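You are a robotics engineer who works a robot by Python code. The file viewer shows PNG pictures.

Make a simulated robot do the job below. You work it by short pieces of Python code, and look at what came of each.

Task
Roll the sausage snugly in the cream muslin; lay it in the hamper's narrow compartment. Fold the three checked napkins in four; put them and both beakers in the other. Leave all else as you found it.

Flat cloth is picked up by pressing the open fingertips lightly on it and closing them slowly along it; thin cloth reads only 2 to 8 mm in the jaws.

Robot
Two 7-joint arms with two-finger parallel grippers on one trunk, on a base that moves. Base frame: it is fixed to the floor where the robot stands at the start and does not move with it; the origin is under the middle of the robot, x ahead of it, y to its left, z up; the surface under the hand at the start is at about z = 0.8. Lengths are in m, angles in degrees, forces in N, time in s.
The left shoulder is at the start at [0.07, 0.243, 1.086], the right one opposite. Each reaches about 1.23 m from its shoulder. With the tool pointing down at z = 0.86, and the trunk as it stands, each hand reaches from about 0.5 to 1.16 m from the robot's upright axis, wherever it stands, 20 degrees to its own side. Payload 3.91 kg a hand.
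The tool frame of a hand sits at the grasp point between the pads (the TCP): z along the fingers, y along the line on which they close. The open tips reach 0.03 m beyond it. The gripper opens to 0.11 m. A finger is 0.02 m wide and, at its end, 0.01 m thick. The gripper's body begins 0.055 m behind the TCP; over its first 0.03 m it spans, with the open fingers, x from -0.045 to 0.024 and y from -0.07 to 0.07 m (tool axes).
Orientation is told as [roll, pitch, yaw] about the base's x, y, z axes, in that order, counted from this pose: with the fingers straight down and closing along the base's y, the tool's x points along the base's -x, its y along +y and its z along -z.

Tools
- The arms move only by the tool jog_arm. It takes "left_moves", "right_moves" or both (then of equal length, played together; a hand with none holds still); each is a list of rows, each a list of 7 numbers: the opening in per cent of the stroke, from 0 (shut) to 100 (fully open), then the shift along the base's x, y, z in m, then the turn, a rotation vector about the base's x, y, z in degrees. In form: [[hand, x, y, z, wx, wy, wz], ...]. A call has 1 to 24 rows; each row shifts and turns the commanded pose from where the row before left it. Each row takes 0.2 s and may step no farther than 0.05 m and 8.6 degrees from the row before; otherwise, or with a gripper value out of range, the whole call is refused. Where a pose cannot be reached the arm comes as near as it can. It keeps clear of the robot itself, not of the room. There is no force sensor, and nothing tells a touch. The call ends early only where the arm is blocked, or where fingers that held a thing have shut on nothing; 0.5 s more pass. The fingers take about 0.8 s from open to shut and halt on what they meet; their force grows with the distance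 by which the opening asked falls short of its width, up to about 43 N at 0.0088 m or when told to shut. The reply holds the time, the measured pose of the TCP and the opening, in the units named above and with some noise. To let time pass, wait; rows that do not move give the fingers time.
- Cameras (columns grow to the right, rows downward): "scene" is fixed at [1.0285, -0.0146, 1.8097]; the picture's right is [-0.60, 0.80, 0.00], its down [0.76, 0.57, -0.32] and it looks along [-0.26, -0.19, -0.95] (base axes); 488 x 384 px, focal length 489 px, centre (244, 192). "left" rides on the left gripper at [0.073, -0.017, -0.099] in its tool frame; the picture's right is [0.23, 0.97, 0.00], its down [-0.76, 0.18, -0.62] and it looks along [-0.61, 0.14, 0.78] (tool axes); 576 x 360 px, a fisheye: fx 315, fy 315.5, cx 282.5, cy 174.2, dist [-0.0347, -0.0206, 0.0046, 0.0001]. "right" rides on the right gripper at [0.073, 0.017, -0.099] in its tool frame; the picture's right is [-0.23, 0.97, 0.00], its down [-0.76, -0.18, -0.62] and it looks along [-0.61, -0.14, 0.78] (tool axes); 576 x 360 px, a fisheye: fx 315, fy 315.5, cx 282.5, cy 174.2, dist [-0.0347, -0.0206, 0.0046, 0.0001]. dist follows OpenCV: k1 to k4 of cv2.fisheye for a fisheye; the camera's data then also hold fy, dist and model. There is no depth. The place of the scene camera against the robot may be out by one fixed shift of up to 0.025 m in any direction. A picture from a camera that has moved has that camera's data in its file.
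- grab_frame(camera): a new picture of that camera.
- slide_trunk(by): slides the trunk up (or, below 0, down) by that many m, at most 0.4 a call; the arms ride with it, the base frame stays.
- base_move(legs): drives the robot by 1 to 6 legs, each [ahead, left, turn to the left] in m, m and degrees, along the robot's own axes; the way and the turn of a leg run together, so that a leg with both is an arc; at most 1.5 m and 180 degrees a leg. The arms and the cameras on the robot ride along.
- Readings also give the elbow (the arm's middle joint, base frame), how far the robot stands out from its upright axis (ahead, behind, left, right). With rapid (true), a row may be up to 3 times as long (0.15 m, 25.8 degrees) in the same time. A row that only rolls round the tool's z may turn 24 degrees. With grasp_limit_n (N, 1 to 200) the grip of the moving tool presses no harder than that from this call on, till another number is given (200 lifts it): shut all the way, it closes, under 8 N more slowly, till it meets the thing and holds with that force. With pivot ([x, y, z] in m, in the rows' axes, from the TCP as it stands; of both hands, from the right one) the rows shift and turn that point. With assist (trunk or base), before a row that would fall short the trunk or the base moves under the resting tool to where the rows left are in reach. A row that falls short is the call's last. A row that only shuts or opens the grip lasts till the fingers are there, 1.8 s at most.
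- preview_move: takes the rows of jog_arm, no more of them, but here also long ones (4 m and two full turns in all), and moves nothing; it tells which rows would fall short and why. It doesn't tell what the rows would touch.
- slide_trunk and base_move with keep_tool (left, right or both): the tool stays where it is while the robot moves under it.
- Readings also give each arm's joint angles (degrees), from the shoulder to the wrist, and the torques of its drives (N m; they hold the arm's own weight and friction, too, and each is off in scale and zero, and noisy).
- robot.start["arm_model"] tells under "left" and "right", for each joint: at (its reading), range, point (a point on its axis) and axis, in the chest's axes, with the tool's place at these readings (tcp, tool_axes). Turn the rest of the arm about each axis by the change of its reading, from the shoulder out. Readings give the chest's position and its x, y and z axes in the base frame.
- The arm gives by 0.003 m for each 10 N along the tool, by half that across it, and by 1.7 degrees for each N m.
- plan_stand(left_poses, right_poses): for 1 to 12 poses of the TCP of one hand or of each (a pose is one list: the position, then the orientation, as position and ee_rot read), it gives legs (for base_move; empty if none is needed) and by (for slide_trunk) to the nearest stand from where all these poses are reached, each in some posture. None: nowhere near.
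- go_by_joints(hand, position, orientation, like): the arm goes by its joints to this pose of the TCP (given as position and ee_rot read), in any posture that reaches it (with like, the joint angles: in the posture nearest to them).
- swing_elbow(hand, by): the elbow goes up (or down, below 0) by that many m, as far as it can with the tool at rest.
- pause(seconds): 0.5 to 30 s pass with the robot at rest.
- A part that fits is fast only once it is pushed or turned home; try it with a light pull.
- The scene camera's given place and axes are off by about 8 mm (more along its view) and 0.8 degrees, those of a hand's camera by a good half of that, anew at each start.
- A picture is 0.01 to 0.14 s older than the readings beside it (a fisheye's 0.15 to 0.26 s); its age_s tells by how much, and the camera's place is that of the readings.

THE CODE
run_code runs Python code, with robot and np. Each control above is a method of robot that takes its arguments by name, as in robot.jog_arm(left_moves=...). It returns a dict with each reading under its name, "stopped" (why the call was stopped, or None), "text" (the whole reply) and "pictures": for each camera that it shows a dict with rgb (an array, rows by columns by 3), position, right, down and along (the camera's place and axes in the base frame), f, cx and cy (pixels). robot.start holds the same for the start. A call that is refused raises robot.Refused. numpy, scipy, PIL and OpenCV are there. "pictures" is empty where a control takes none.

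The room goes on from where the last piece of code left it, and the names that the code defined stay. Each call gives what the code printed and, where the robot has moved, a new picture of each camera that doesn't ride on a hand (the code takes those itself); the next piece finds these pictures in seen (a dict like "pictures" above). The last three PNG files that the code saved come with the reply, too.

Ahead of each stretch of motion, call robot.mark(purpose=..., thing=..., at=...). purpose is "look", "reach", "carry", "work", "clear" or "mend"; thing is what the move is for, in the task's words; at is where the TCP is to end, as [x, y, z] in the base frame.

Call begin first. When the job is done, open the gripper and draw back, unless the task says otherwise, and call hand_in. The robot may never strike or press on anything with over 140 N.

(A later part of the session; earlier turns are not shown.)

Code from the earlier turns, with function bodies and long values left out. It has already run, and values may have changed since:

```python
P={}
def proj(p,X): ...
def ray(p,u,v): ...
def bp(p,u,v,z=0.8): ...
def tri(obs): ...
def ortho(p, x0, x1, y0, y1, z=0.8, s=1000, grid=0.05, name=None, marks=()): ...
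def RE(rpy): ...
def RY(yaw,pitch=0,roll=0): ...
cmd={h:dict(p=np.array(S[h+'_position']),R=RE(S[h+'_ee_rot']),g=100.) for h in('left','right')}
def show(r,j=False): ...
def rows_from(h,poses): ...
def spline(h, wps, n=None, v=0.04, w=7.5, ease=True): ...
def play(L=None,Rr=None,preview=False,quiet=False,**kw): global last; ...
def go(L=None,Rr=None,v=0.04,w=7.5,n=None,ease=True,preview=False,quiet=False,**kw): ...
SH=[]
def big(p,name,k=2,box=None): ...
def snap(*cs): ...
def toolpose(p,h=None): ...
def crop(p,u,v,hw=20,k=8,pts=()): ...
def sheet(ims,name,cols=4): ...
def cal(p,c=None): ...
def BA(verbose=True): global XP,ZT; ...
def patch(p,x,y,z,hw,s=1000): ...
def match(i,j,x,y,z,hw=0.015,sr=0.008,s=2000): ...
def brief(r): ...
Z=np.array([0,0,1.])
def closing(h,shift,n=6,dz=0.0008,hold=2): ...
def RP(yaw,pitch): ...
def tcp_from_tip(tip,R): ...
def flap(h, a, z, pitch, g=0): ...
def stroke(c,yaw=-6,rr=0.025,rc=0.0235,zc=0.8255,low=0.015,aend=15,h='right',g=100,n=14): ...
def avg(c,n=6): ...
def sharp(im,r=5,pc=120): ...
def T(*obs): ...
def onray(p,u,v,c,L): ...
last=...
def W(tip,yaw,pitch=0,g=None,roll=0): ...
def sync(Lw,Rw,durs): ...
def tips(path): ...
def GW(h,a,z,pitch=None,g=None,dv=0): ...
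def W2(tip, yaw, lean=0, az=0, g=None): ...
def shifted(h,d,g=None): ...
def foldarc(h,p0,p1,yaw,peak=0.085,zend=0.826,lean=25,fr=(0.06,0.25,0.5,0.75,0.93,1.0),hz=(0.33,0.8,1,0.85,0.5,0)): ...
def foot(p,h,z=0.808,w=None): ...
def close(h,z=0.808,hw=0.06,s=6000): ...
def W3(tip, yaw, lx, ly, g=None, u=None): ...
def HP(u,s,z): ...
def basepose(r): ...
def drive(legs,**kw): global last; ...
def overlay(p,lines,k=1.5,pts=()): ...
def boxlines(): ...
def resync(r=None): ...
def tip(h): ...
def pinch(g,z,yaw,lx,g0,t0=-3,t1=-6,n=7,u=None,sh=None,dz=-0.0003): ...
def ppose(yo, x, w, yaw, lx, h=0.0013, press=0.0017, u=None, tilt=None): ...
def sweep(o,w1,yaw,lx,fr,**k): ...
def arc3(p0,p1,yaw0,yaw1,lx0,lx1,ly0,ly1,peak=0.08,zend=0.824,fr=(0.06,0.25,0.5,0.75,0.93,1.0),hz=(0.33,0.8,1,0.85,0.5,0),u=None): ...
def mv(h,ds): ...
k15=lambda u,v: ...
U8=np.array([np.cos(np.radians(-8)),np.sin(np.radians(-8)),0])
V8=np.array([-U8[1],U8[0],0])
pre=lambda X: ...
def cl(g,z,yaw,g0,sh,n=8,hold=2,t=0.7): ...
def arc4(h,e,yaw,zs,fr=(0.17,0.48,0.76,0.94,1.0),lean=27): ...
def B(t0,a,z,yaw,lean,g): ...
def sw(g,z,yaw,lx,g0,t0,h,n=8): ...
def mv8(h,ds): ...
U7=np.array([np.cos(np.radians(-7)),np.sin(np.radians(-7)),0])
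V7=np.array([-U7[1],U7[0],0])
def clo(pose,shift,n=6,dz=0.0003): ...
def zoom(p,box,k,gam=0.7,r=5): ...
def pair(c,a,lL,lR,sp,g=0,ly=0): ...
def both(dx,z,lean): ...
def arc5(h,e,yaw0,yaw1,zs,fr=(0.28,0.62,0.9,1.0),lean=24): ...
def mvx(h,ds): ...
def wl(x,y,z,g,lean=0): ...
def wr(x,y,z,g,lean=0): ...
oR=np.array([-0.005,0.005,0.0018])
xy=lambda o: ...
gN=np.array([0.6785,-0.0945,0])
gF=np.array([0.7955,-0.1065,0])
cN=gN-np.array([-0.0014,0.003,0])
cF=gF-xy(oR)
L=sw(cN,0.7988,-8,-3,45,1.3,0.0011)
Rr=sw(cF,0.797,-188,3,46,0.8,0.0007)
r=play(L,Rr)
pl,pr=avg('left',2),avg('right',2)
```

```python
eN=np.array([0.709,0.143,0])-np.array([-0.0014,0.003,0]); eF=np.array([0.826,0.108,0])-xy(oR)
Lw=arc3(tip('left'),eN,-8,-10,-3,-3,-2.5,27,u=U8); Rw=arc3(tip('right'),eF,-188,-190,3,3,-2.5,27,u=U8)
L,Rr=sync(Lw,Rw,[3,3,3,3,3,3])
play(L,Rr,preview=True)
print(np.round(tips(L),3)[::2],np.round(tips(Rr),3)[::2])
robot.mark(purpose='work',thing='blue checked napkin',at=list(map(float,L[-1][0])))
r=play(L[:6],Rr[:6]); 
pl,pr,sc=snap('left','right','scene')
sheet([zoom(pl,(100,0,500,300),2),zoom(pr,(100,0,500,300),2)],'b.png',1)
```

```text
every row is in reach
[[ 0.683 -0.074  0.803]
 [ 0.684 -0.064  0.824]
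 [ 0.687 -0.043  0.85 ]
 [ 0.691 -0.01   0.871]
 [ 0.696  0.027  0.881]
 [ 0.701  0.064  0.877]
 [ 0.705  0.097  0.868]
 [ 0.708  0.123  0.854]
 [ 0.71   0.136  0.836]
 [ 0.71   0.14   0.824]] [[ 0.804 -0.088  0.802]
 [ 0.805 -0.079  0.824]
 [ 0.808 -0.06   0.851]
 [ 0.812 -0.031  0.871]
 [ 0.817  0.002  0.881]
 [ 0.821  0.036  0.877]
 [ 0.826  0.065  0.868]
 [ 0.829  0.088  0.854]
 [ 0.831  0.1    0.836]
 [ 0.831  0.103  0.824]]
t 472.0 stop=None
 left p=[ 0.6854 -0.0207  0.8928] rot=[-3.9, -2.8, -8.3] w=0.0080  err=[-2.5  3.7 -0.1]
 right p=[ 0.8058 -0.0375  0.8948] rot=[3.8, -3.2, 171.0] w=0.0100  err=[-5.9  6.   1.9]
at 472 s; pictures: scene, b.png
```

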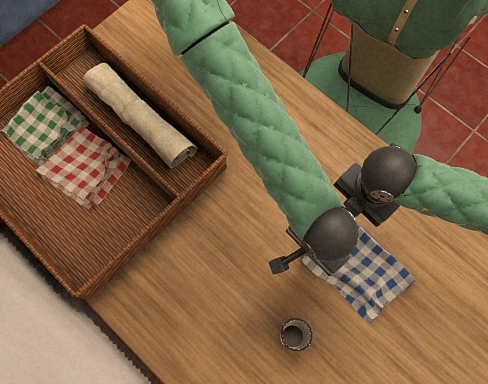

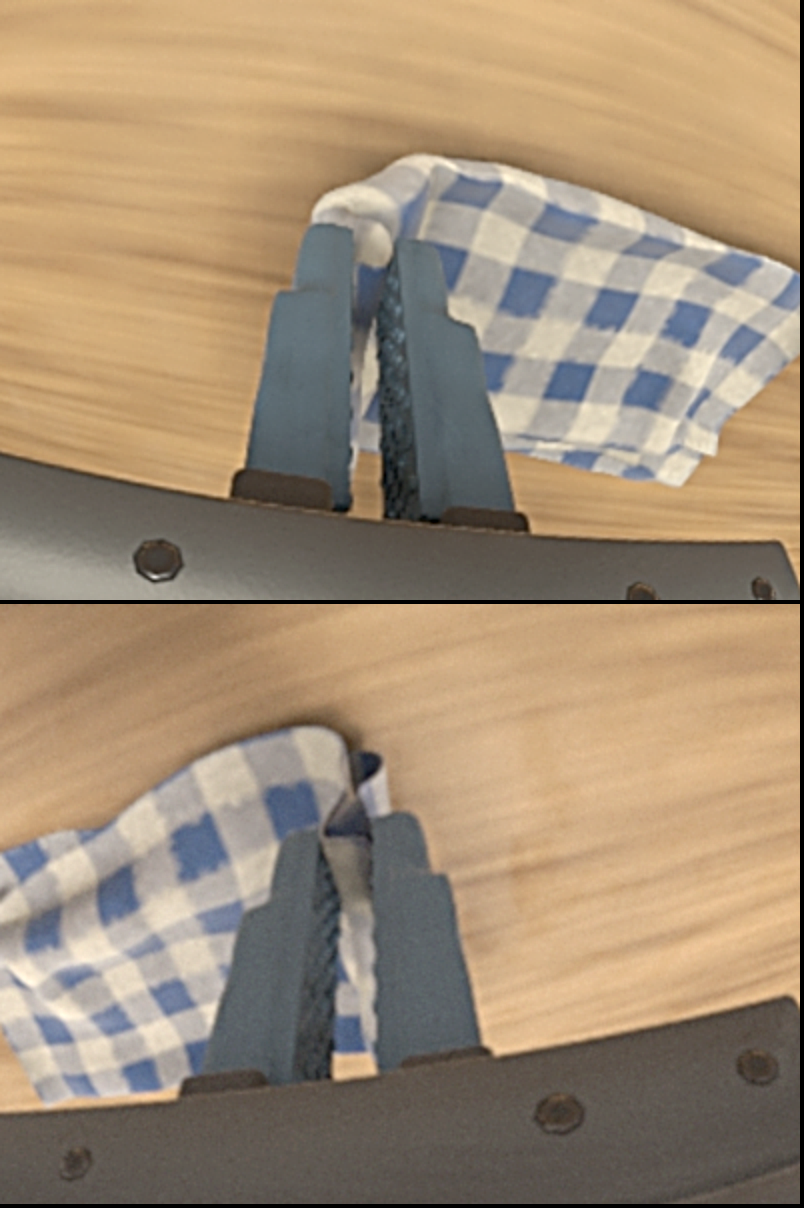

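```python
sc=avg('scene',5)
sharp(ortho(cal(sc),0.64,0.9,-0.02,0.22,z=0.804,s=3600,grid=0.02)).save('c.png')
sharp(ortho(cal(SH[pl['id']]),0.64,0.9,-0.06,0.22,z=0.804,s=3000,grid=0.02)).save('a.png')
```

```text
at 472 s; pictures: c.png, a.png
```

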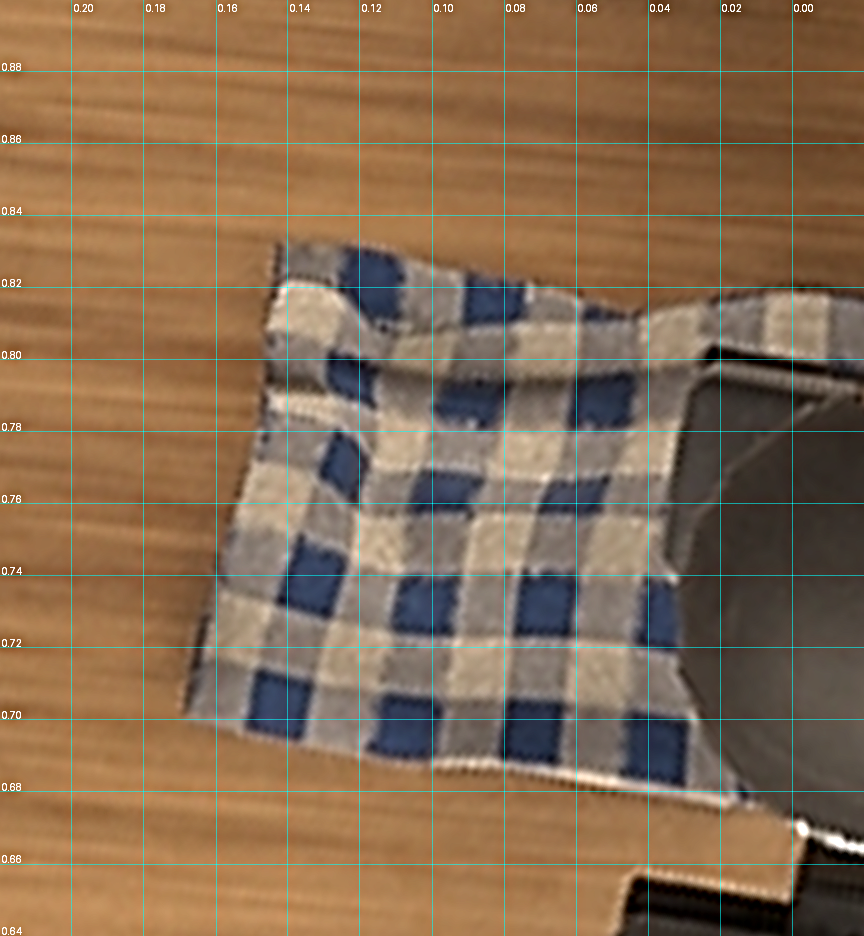

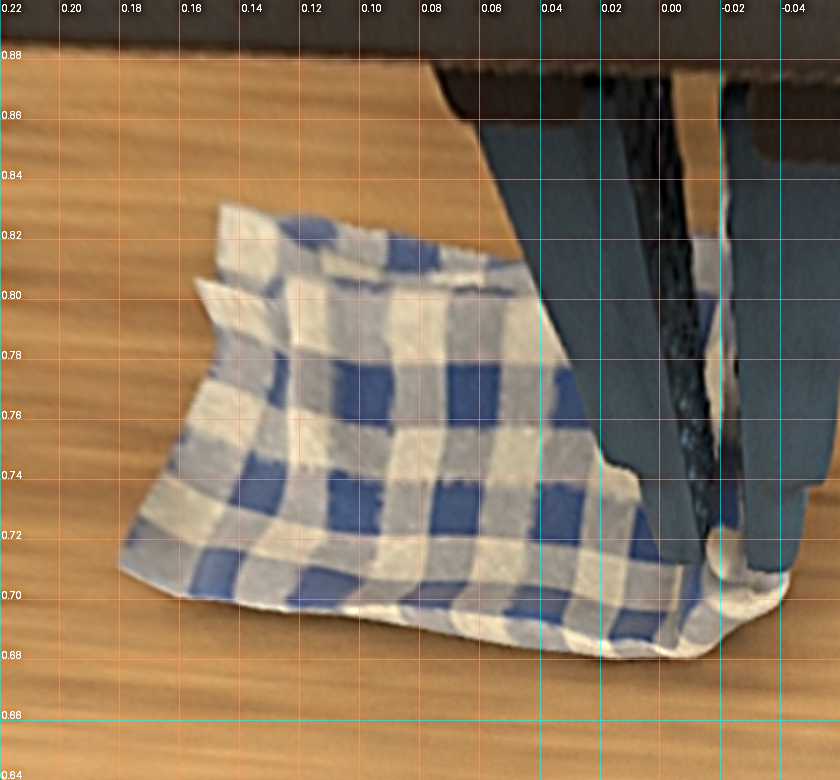

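```python
n=len(L)-6
L2=[(p+np.array([-0.005,-0.006,0])*(k+1)/n,R,g) for k,(p,R,g) in enumerate(L[6:])]
R2=[(p+np.array([-0.007,-0.003,0])*(k+1)/n,R,g) for k,(p,R,g) in enumerate(Rr[6:])]
robot.mark(purpose='work',thing='blue checked napkin',at=list(map(float,L2[-1][0])))
r=play(L2,R2)
pl,pr=avg('left',2),avg('right',2)
sheet([zoom(pl,(100,0,500,300),2),zoom(pr,(100,0,500,300),2)],'b.png',1)
sc=avg('scene',5)
sharp(ortho(cal(sc),0.64,0.9,-0.02,0.22,z=0.806,s=3600,grid=0.02)).save('c.png')
```

```text
t 475.8 stop=None
 left p=[0.7038 0.15   0.851 ] rot=[-26.8, -3.5, -8.3] w=0.0082  err=[-1.9  2.3  0.3]
 right p=[0.8224 0.119  0.8528] rot=[26.7, -1.5, 168.3] w=0.0099  err=[-5.   5.7  2.1]
at 476 s; pictures: scene, b.png, c.png
```

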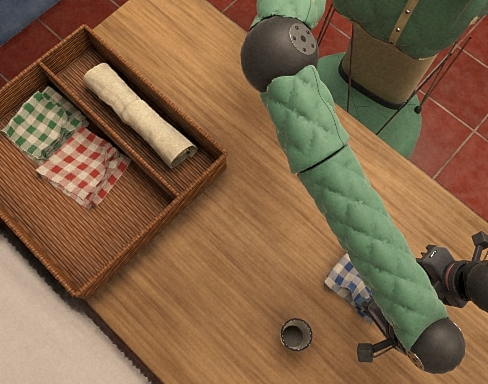

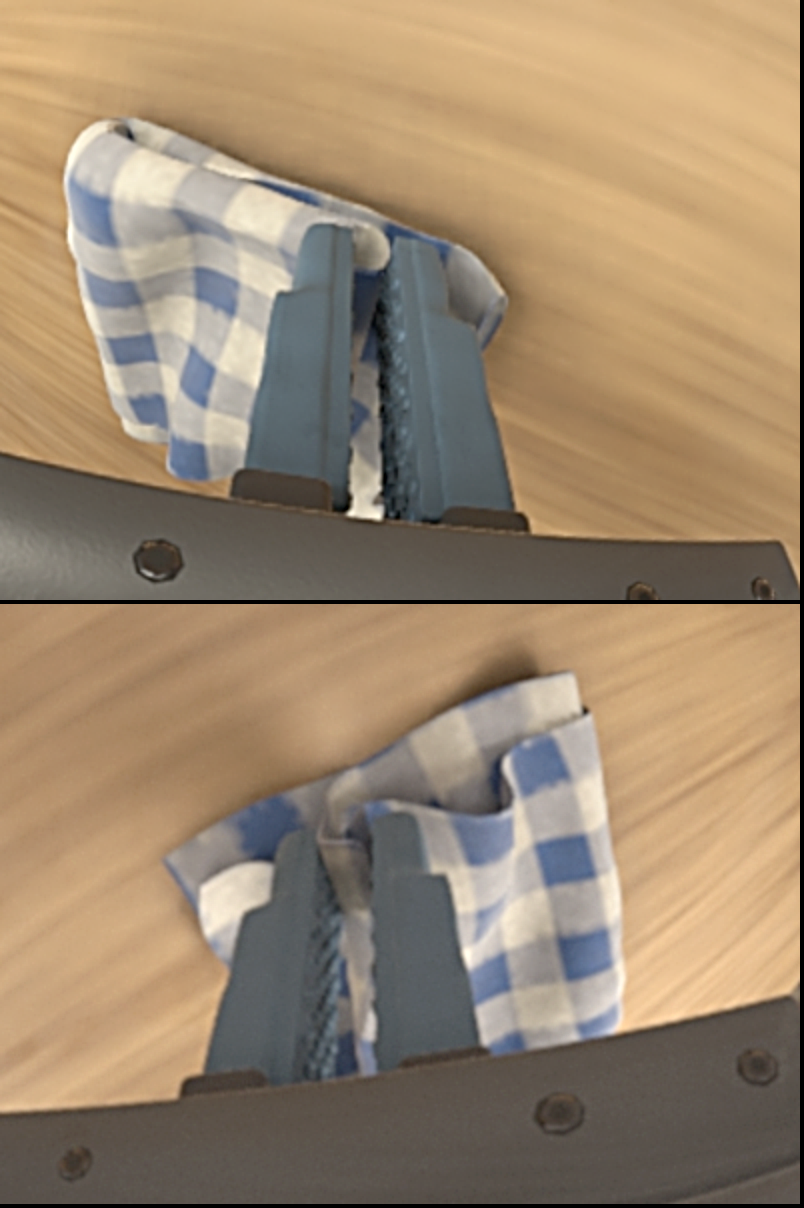

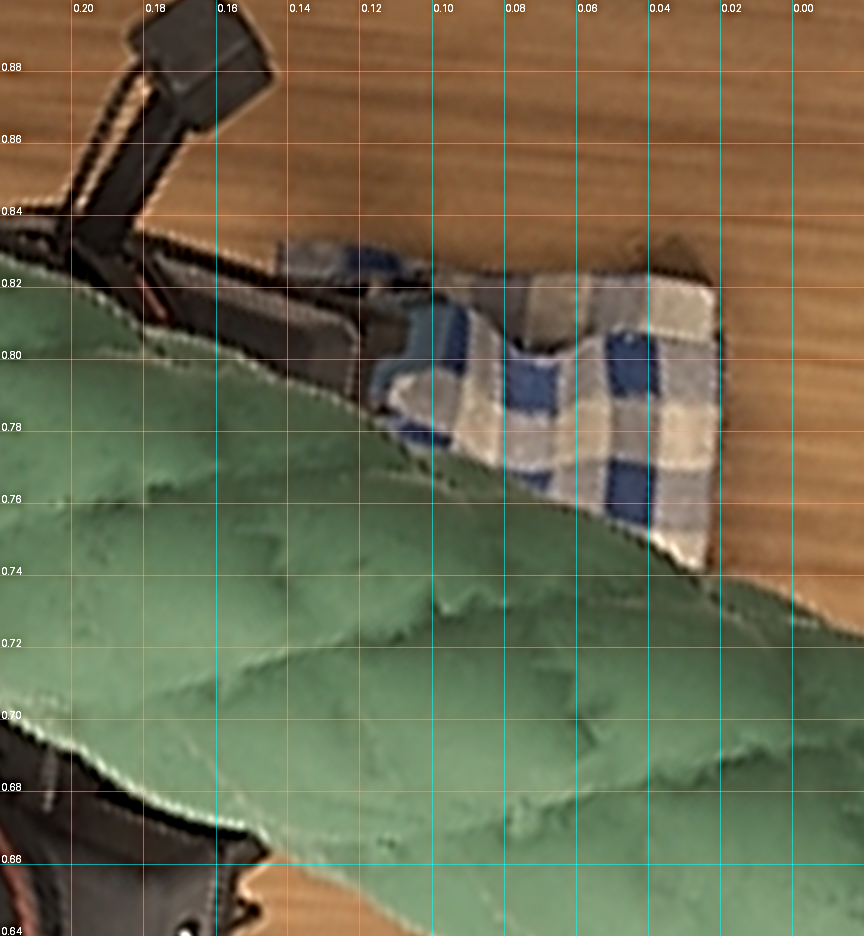

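```python
seqN=[(0.003,0,0),(0.007,0.001,15),(0.013,0.003,30),(0.015,0.003,30),(0.024,0.002,30),(0.036,0.001,30),(0.048,0.001,30),(0.058,0.004,30),(0.06,0.022,30),(0.054,0.05,32)]
seqF=[(a+0.005,z,g) for a,z,g in seqN]
L=mv8('left',seqN); Rr=mv8('right',seqF)
robot.mark(purpose='clear',thing='blue checked napkin',at=list(map(float,L[-1][0])))
r=play(L,Rr)
pl,pr=avg('left',3),avg('right',3)
sheet([zoom(pl,(100,0,400,250),3),zoom(pr,(200,0,500,250),3)],'b.png',1)
sheet([sharp(ortho(cal(p),0.66,0.86,-0.01,0.2,z=0.81,s=3000,grid=0.02)) for p in(pl,pr)],'c.png',2)
```

```text
t 477.8 stop=None
 left p=[0.7104 0.198  0.8523] rot=[-26.9, -3.4, -8.3] w=0.0332  err=[ -2.9  -3.2 -48.4]
 right p=[0.8287 0.1623 0.8532] rot=[26.9, -1.6, 168.8] w=0.0333  err=[ -7.   -9.4 -47.5]
at 478 s; pictures: scene, b.png, c.png
```

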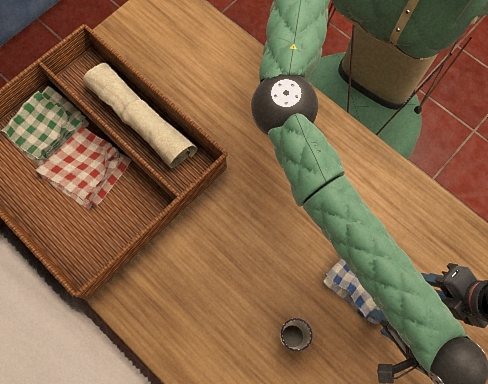

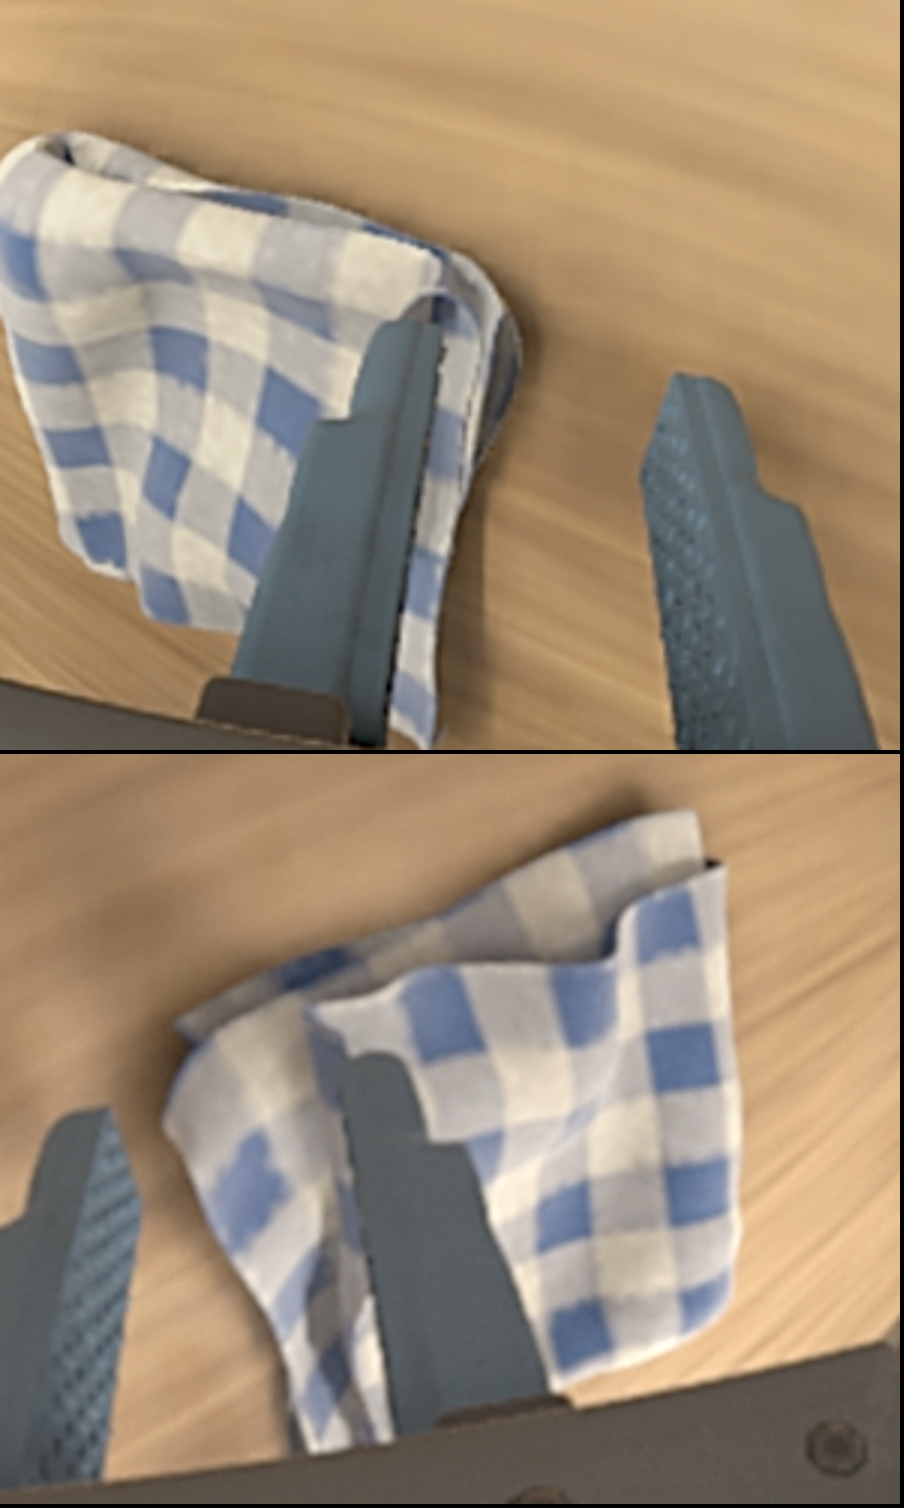

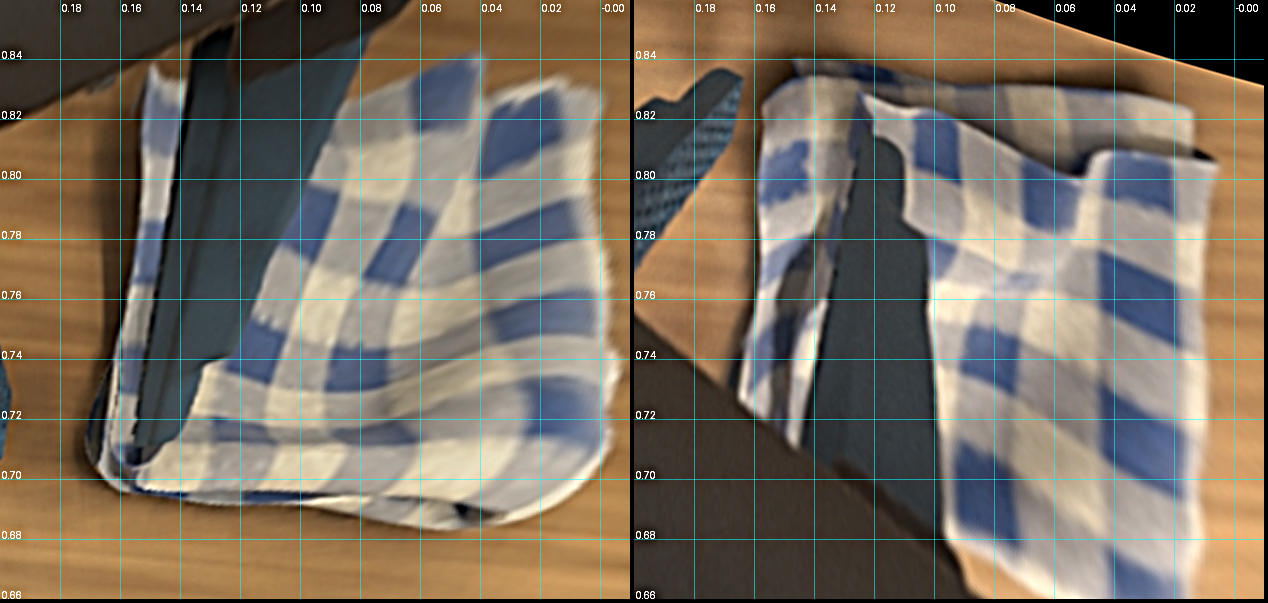

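```python
print(last['text']); show(last,True)
am=robot.start['arm_model']
for h in('left','right'): print(h,[j['range'] for j in am[h]['joints']] if 'joints' in am[h] else am[h])
```

```text
t: 477.8
left_position: [0.7104, 0.198, 0.8523]
left_ee_rot: [-26.9, -3.4, -8.3]
left_grip_width: 0.0332
left_joint angles: [84.6, 81.1, -90.7, 118.3, 109.1, -70.1, 22.5]
left_joint torques: [20.92, -0.6, 31.65, -1.7, 0.07, 0.34, 0.78]
left_elbow: [0.284, 0.545, 1.076]
right_position: [0.8287, 0.1623, 0.8532]
right_ee_rot: [26.9, -1.6, 168.8]
right_grip_width: 0.0333
right_joint angles: [85.8, -22.1, -90.8, 49.9, -95.3, 114.5, 83.2]
right_joint torques: [46.07, -1.37, 14.04, 0.22, 0.11, 0.73, -0.17]
right_elbow: [0.657, -0.227, 1.052]
right hand out of reach, approached as far as the arm can: row 7 (row 7: joint 2, 6 at its end (1 is at the shoulder); short by 0.009 m and 0.0 degrees)
left joints allow a turn about the tool's z of: [190.0, -150.0]
right joints allow a turn about the tool's z of: [90.0, -250.0]
trunk travel left (down, up): [-0.533, 0.407]
robot x, y, heading: [0.1007, -0.2243, 0.6]
stands out: [0.84, 0.27, 0.86, 0.32]
chest position: [0.111, -0.2203, 1.0871]
chest axes: [[0.9999, 0.0101, -0.0085], [-0.0101, 0.9999, -0.0069], [0.0085, 0.007, 0.9999]]
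t 477.8 stop=None
 left p=[0.7104 0.198  0.8523] rot=[-26.9, -3.4, -8.3] w=0.0332  err=[ -2.9  -3.2 -48.4]
   q=[84.6, 81.1, -90.7, 118.3, 109.1, -70.1, 22.5] tq=[20.92, -0.6, 31.65, -1.7, 0.07, 0.34, 0.78] el=[0.284, 0.545, 1.076]
 right p=[0.8287 0.1623 0.8532] rot=[26.9, -1.6, 168.8] w=0.0333  err=[ -7.   -9.4 -47.5]
   q=[85.8, -22.1, -90.8, 49.9, -95.3, 114.5, 83.2] tq=[46.07, -1.37, 14.04, 0.22, 0.11, 0.73, -0.17] el=[0.657, -0.227, 1.052]
left {'at': [96.36, 46.2, -86.81, 96.12, 94.91, -96.97, 50.34], 'range': [[-66.0, 170.0], [-23.0, 147.0], [-147.0, 147.0], [2.0, 144.0], [-164.0, 164.0], [-115.0, 115.0], [-172.0, 172.0]], 'point': [[0.0598, 0.1573, 0.0011], [0.0598, 0.2439, 0.001], [0.1713, 0.361, 0.0143], [0.4577, 0.6087, 0.0507], [0.5868, 0.5105, 0.0756], [0.8011, 0.2513, 0.1208], [0.8021, 0.2512, 0.0658]], 'axis': [[0.0, -1.0, 0.0013], [-0.1201, 0.0013, 0.9928], [-0.6871, -0.7219, -0.0822], [0.1598, -0.0398, -0.9863], [-0.6315, 0.7638, -0.1331], [-0.7696, -0.6384, -0.0122], [-0.017, 0.0014, 0.9999]], 'slides': [False, False, False, False, False, False, False], 'tcp': [0.8044, 0.251, -0.0692], 'tool_axes': [[-0.9999, -0.0002, -0.017], [-0.0001, 1.0, -0.0014], [0.017, -0.0014, -0.9999]]}
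right {'at': [93.24, 68.12, -84.62, 107.53, -86.65, 97.32, -140.37], 'range': [[-66.0, 170.0], [-23.0, 147.0], [-147.0, 147.0], [2.0, 144.0], [-164.0, 164.0], [-115.0, 115.0], [-172.0, 172.0]], 'point': [[0.0598, -0.1545, 0.0015], [0.0598, -0.2411, 0.0016], [0.1201, -0.3917, 0.0058], [0.2949, -0.7292, 0.0212], [0.4399, -0.6567, 0.0461], [0.6983, -0.4417, 0.0933], [0.6992, -0.4418, 0.0383]], 'axis': [[0.0, -1.0, 0.0013], [0.0659, -0.0013, -0.9978], [0.3718, -0.928, 0.0257], [-0.1523, -0.0336, 0.9878], [0.7613, 0.6334, 0.139], [-0.6381, 0.7698, -0.0131], [0.0173, -0.0027, -0.9998]], 'slides': [False, False, False, False, False, False, False], 'tcp': [0.7016, -0.4422, -0.0967], 'tool_axes': [[-0.9999, -0.0005, -0.0173], [-0.0005, 1.0, -0.0027], [0.0173, -0.0027, -0.9998]]}
at 478 s; pictures: none, as the robot has not moved
```

```python
cmd['left']=dict(p=np.array(L[6][0]),R=L[6][1],g=30.)
cmd['right']=dict(p=np.array(last['right_position'])-np.array([-0.005,0.0057,0.002]),R=Rr[6][1],g=30.)
tl,tr=tip('left'),tip('right'); print(tl,tr)
Lw=[W3(tl+V8*0.008+Z*0.004,-10,-3,17,30,u=U8),W3(tl+V8*0.014+Z*0.025,-9,-5,8,32,u=U8),W3(tl-V8*0.015+Z*0.055,-8,-8,2,36,u=U8),W3([0.71,0.085,0.885],-7,-11,-2,40,u=U8)]
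Rw=[W3(tr+V8*0.012+Z*0.004,-190,3,17,30,u=U8),W3(tr+V8*0.022+Z*0.025,-189,3,8,32,u=U8),W3(tr-V8*0.005-U8*0.006+Z*0.055,-188,3,2,36,u=U8),W3([0.812,0.066,0.885],-187,3,-2,40,u=U8)]
L,Rr=sync(Lw,Rw,[2,2,2,3])
r=play(L,Rr,preview=True)
print(np.abs(np.array(rows_from('left',L))[:,1:]).max(0),np.abs(np.array(rows_from('right',Rr))[:,1:]).max(0))
if 'every row' in r['text']:
    robot.mark(purpose='clear',thing='blue checked napkin',at=list(map(float,L[-1][0])))
    r=play(L,Rr)
    pl,pr=avg('left',3),avg('right',3)
    sheet([zoom(pl,(150,0,450,250),3),zoom(pr,(150,0,450,250),3)],'b.png',1)
    sheet([sharp(ortho(cal(p),0.66,0.86,-0.01,0.2,z=0.81,s=3000,grid=0.02)) for p in(pl,pr)],'c.png',2)
    print(pl['id'],pr['id'])
```

```text
[0.7121 0.1815 0.825 ] [0.8303 0.1433 0.8245]
every row is in reach
[0.0038 0.0275 0.0168 5.0928 1.8998 0.7242] [0.0066 0.0248 0.0169 5.0928 0.7157 0.5119]
t 480.8 stop=None
 left p=[0.7031 0.0874 0.9149] rot=[2.3, -10.9, -7.2] w=0.0451  err=[-1.1  2.6  0.5]
 right p=[0.8086 0.07   0.9168] rot=[-2.1, -2.8, 172.4] w=0.0423  err=[-4.8  5.3  1.9]
407 408
at 481 s; pictures: scene, b.png, c.png
```

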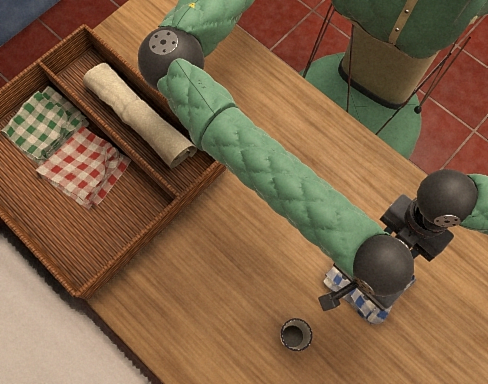

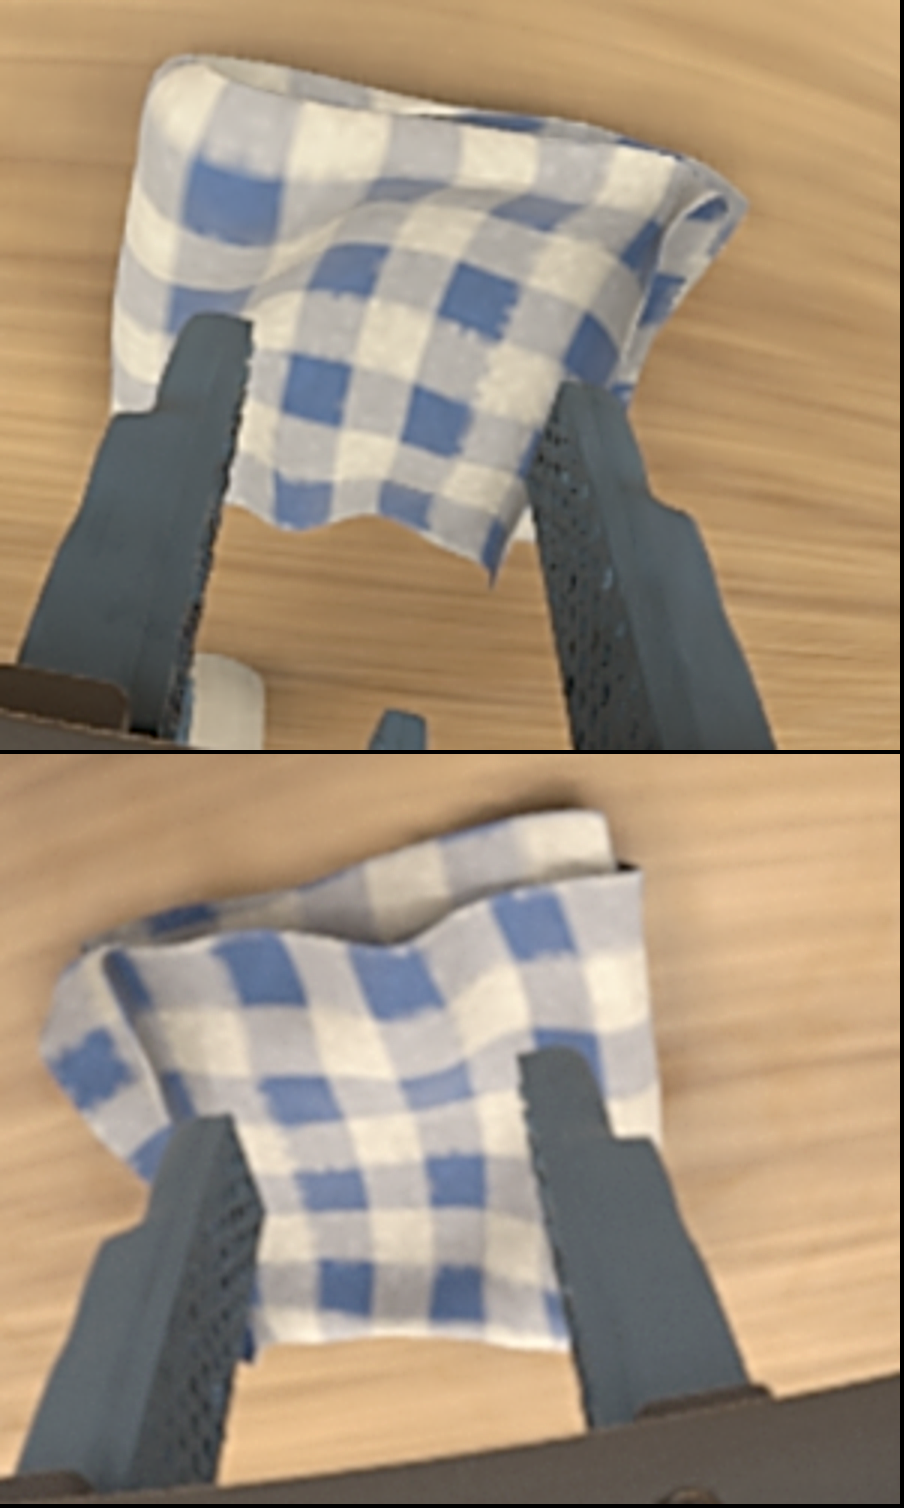

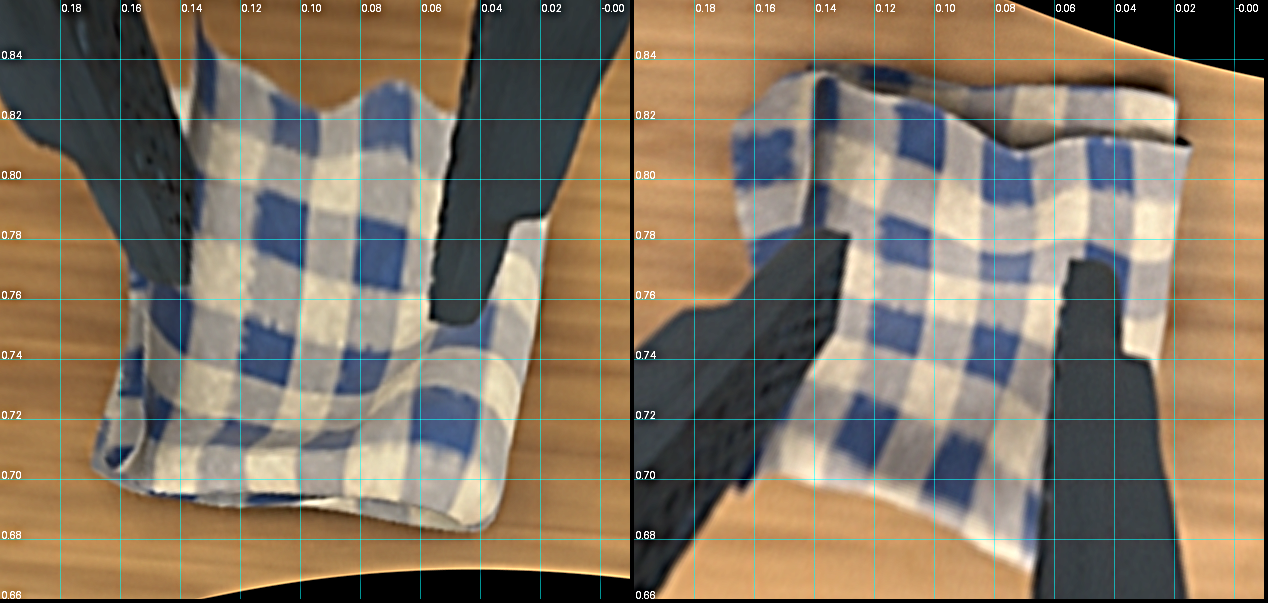

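```python
print(U7,V7)
oL=np.array([-0.0012,0.0026,0.0003]); oR=np.array([-0.005,0.0053,0.002])
gN=np.array([0.702,0.0505,0]); gF=np.array([0.799,0.0375,0])
cN=gN-xy(oL); cF=gF-xy(oR)
Lw=[W3(cN+Z*0.848,-7,-14,-2.5,41,u=U7)]; Rw=[W3(cF+Z*0.848,-187,3,-2.5,41,u=U7)]
L,Rr=sync(Lw,Rw,[3])
r=play(L,Rr,preview=True)
if 'every row' in r['text']:
    robot.mark(purpose='reach',thing='blue checked napkin',at=list(map(float,L[-1][0])))
    r=play(L,Rr)
    sheet([close('left',0.81,0.055,5000),close('right',0.81,0.055,5000)],'a.png',2)
    sheet([zoom(P['left'],(150,0,450,230),3),zoom(P['right'],(150,0,450,230),3)],'b.png',1)
    print(P['left']['id'],P['right']['id'])
    sc=avg('scene',4); zoom(sc,(250,200,450,384),5).save('c.png')
```

```text
[ 0.9925 -0.1219  0.    ] [0.1219 0.9925 0.    ]
every row is in reach
t 482.1 stop=None
 left p=[0.6941 0.0507 0.8777] rot=[2.6, -14.0, -7.6] w=0.0451  err=[-1.7  3.2  0.6]
 right p=[0.8001 0.0354 0.88  ] rot=[-2.7, -2.8, 172.4] w=0.0452  err=[-5.3  4.7  2.1]
409 410
at 482 s; pictures: scene, a.png, b.png, c.png
```

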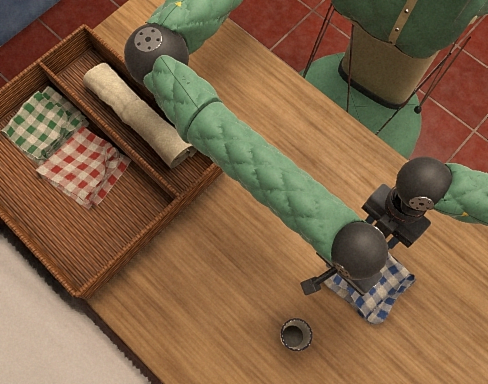

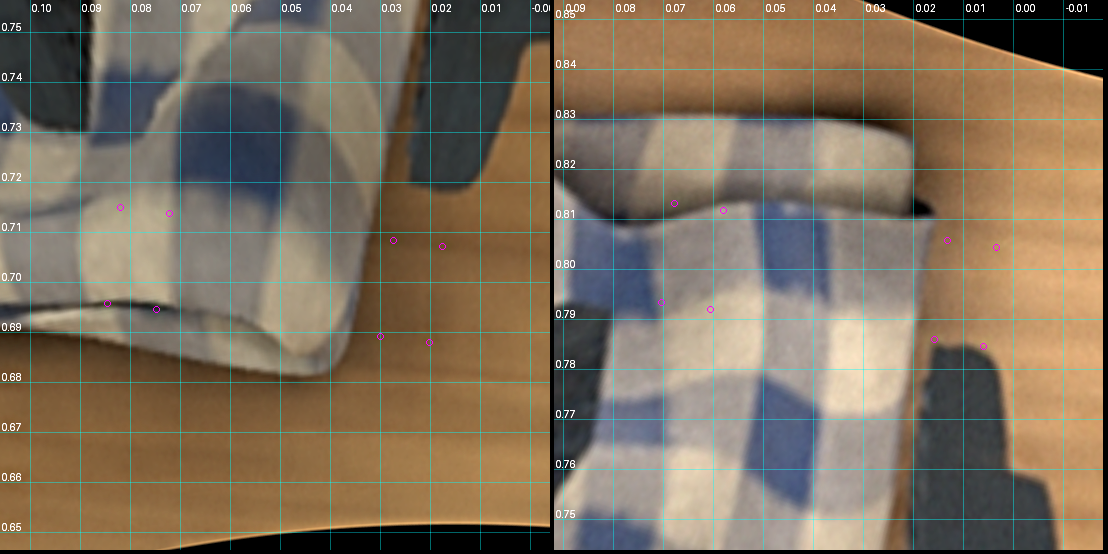

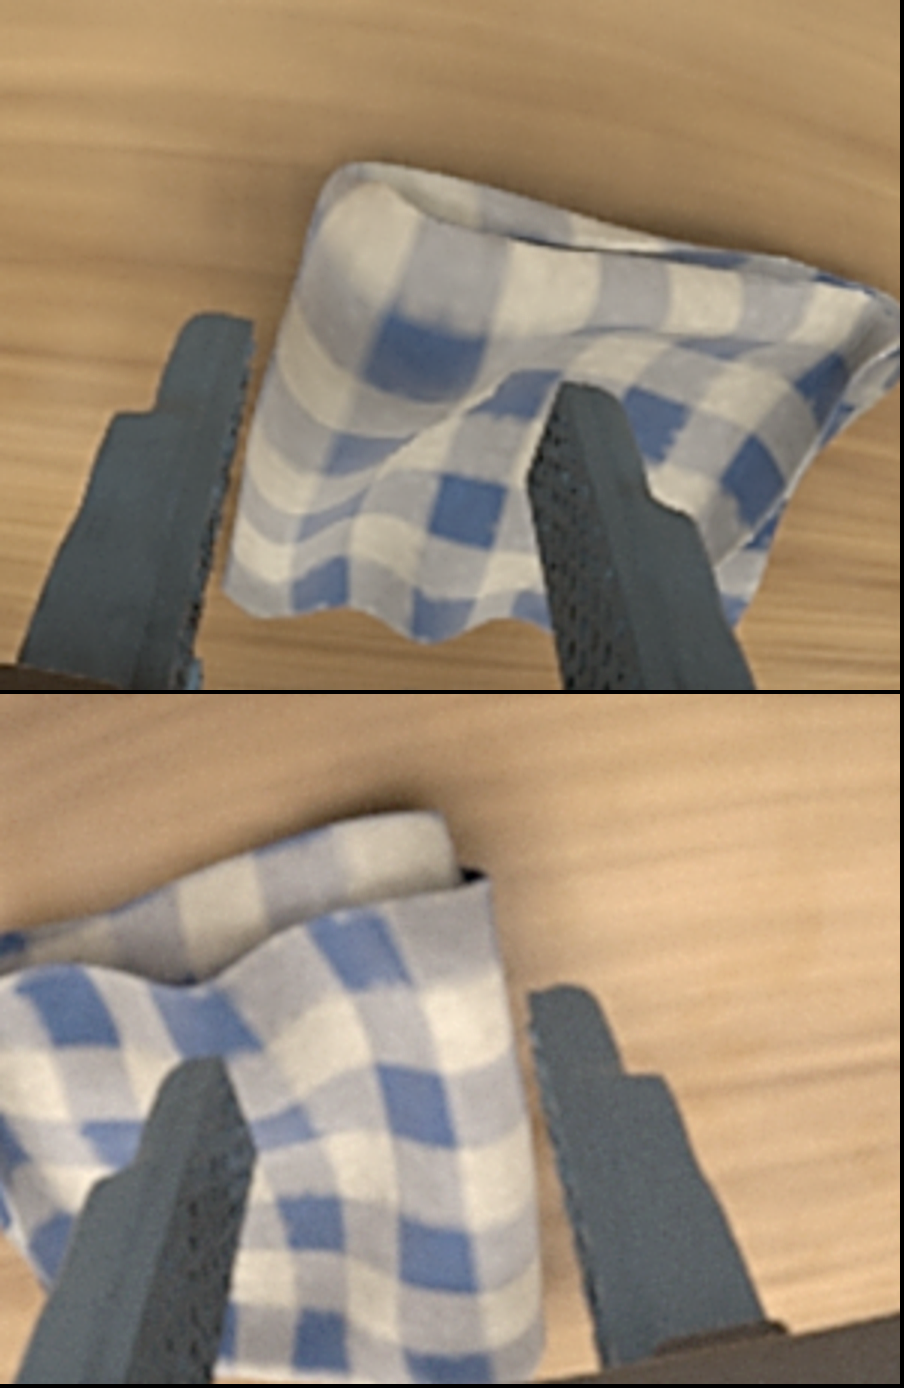

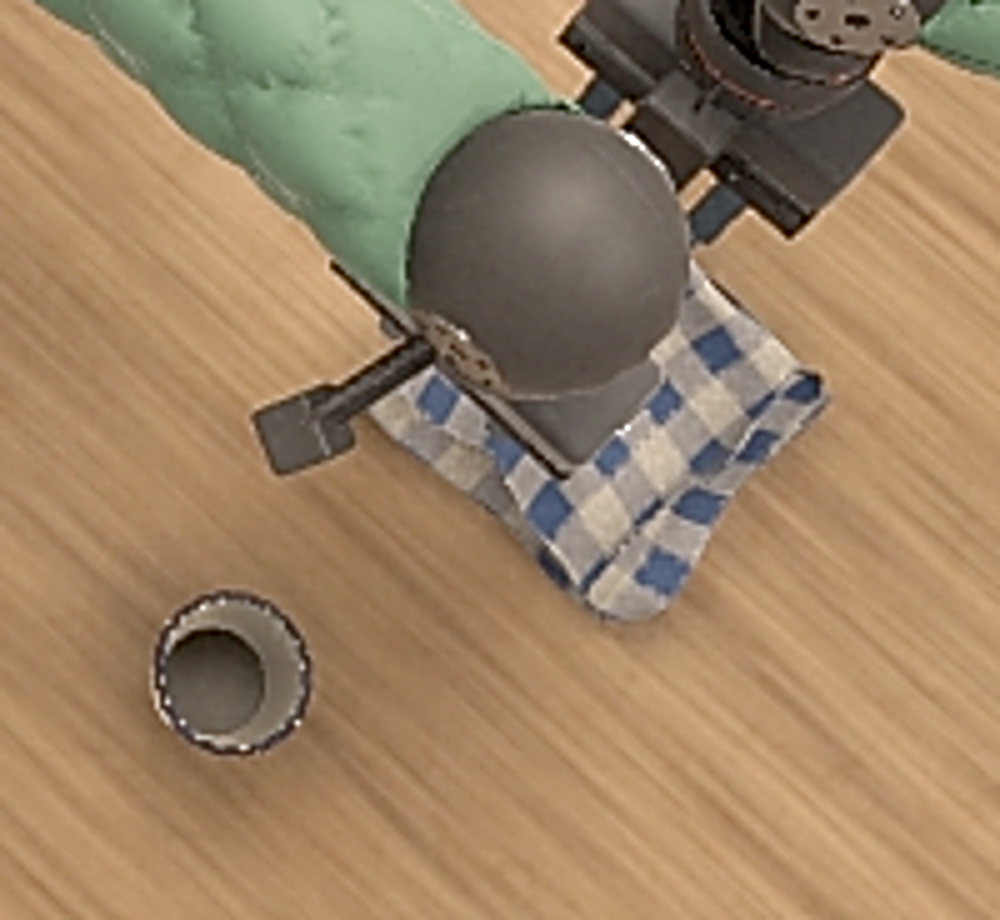

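```python
gN=np.array([0.7035,0.0505,0]); gF=np.array([0.7965,0.0352,0])
cN=gN-np.array([-0.0016,0.003,0]); cF=gF-np.array([-0.0052,0.005,0])
L=[W3(cN+Z*z,-7,-14,-2.5,42,u=U7) for z in[0.835,0.817,0.806,0.8010,0.8008]]
Rr=[W3(cF+Z*z,-187,3,-2.5,43,u=U7) for z in[0.835,0.816,0.804,0.799,0.7988]]
robot.mark(purpose='reach',thing='blue checked napkin',at=list(map(float,L[-1][0])))
r=play(L,Rr); brief(r)
pl,pr=snap('left','right')
sheet([zoom(pl,(150,30,450,230),3),zoom(pr,(150,30,450,230),3)],'b.png',1)
```

```text
t 483.3 stop=None
 left p=[0.6964 0.0501 0.8331] rot=[2.9, -14.1, -7.7] w=0.0452  err=[-1.3  3.   3.2]
 right p=[0.7977 0.0337 0.8319] rot=[-2.7, -2.8, 172.4] w=0.0483  err=[-5.4  5.   3.2]
l z=0.8331 e=[-1.3  3.   3.2] tq=[23.18, -1.73, 23.38, 0.27] w=0.0452 | r z=0.8319 e=[-5.4  5.   3.2] tq=[44.11, -1.77, 17.76, 1.47] w=0.0483
at 483 s; pictures: scene, b.png
```

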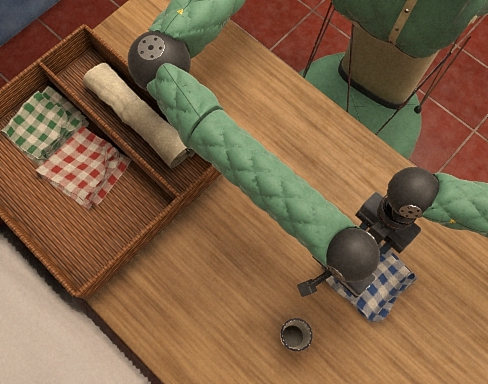

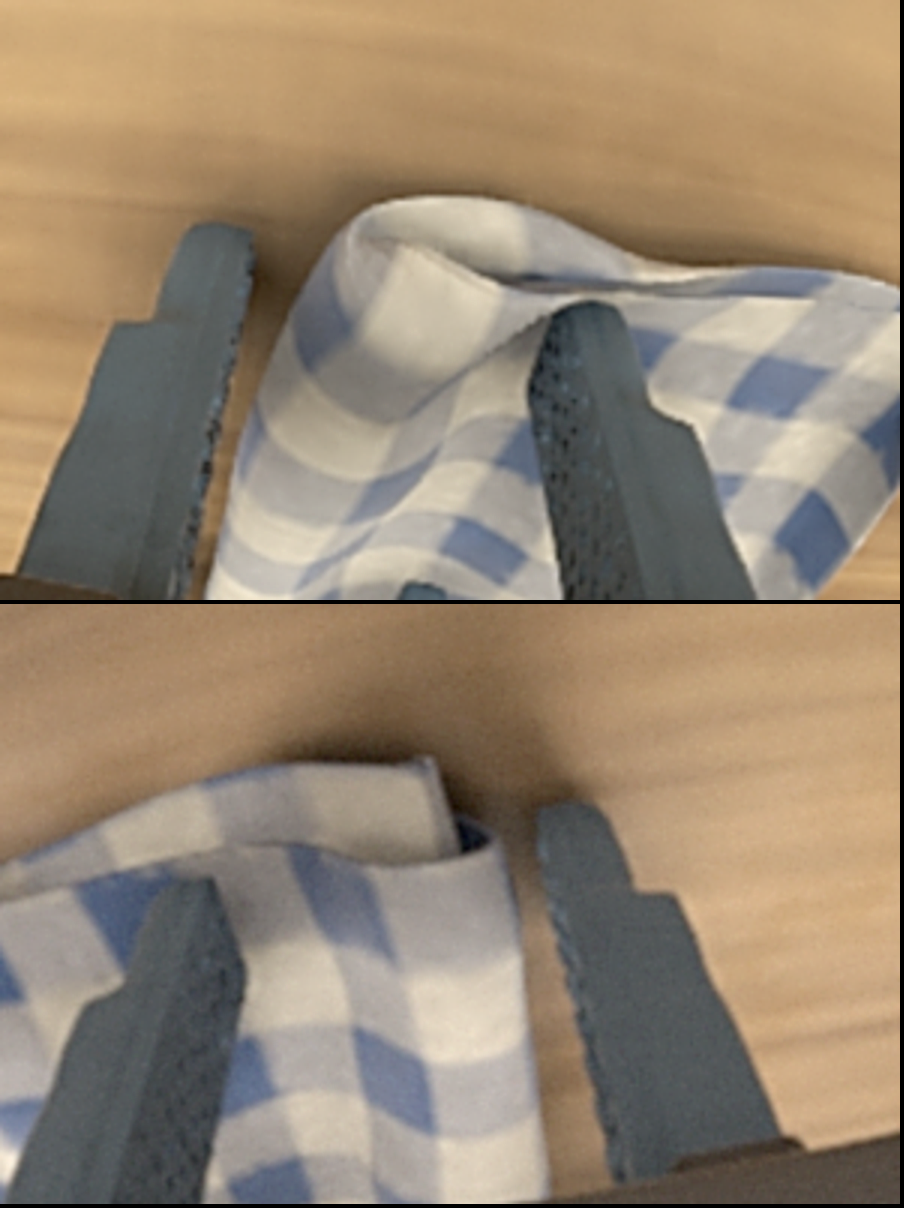

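```python
pL=(cmd['left']['p'],cmd['left']['R'],42); pR=(cmd['right']['p'],cmd['right']['R'],43)
L=clo(pL,V7*0.0205,n=7,dz=0.0); Rr=clo(pR,V7*0.0215,n=7,dz=-0.0003)
robot.mark(purpose='reach',thing='blue checked napkin',at=list(map(float,L[-1][0])))
r=play(L,Rr); brief(r)
pl,pr=snap('left','right')
sheet([zoom(pl,(150,30,450,230),3),zoom(pr,(150,30,450,230),3)],'b.png',1)
```

```text
t 485.2 stop=None
 left p=[0.6986 0.0693 0.8331] rot=[2.8, -14.1, -7.9] w=0.0036  err=[-1.6  1.8  3.2]
 right p=[0.8007 0.0547 0.8326] rot=[-2.8, -2.8, 172.5] w=0.0032  err=[-5.   4.6  4.2]
l z=0.8331 e=[-1.6  1.8  3.2] tq=[23.22, -0.91, 22.74, -0.67] w=0.0036 | r z=0.8326 e=[-5.   4.6  4.2] tq=[42.98, -2.37, 15.3, 0.48] w=0.0032
at 485 s; pictures: scene, b.png
```

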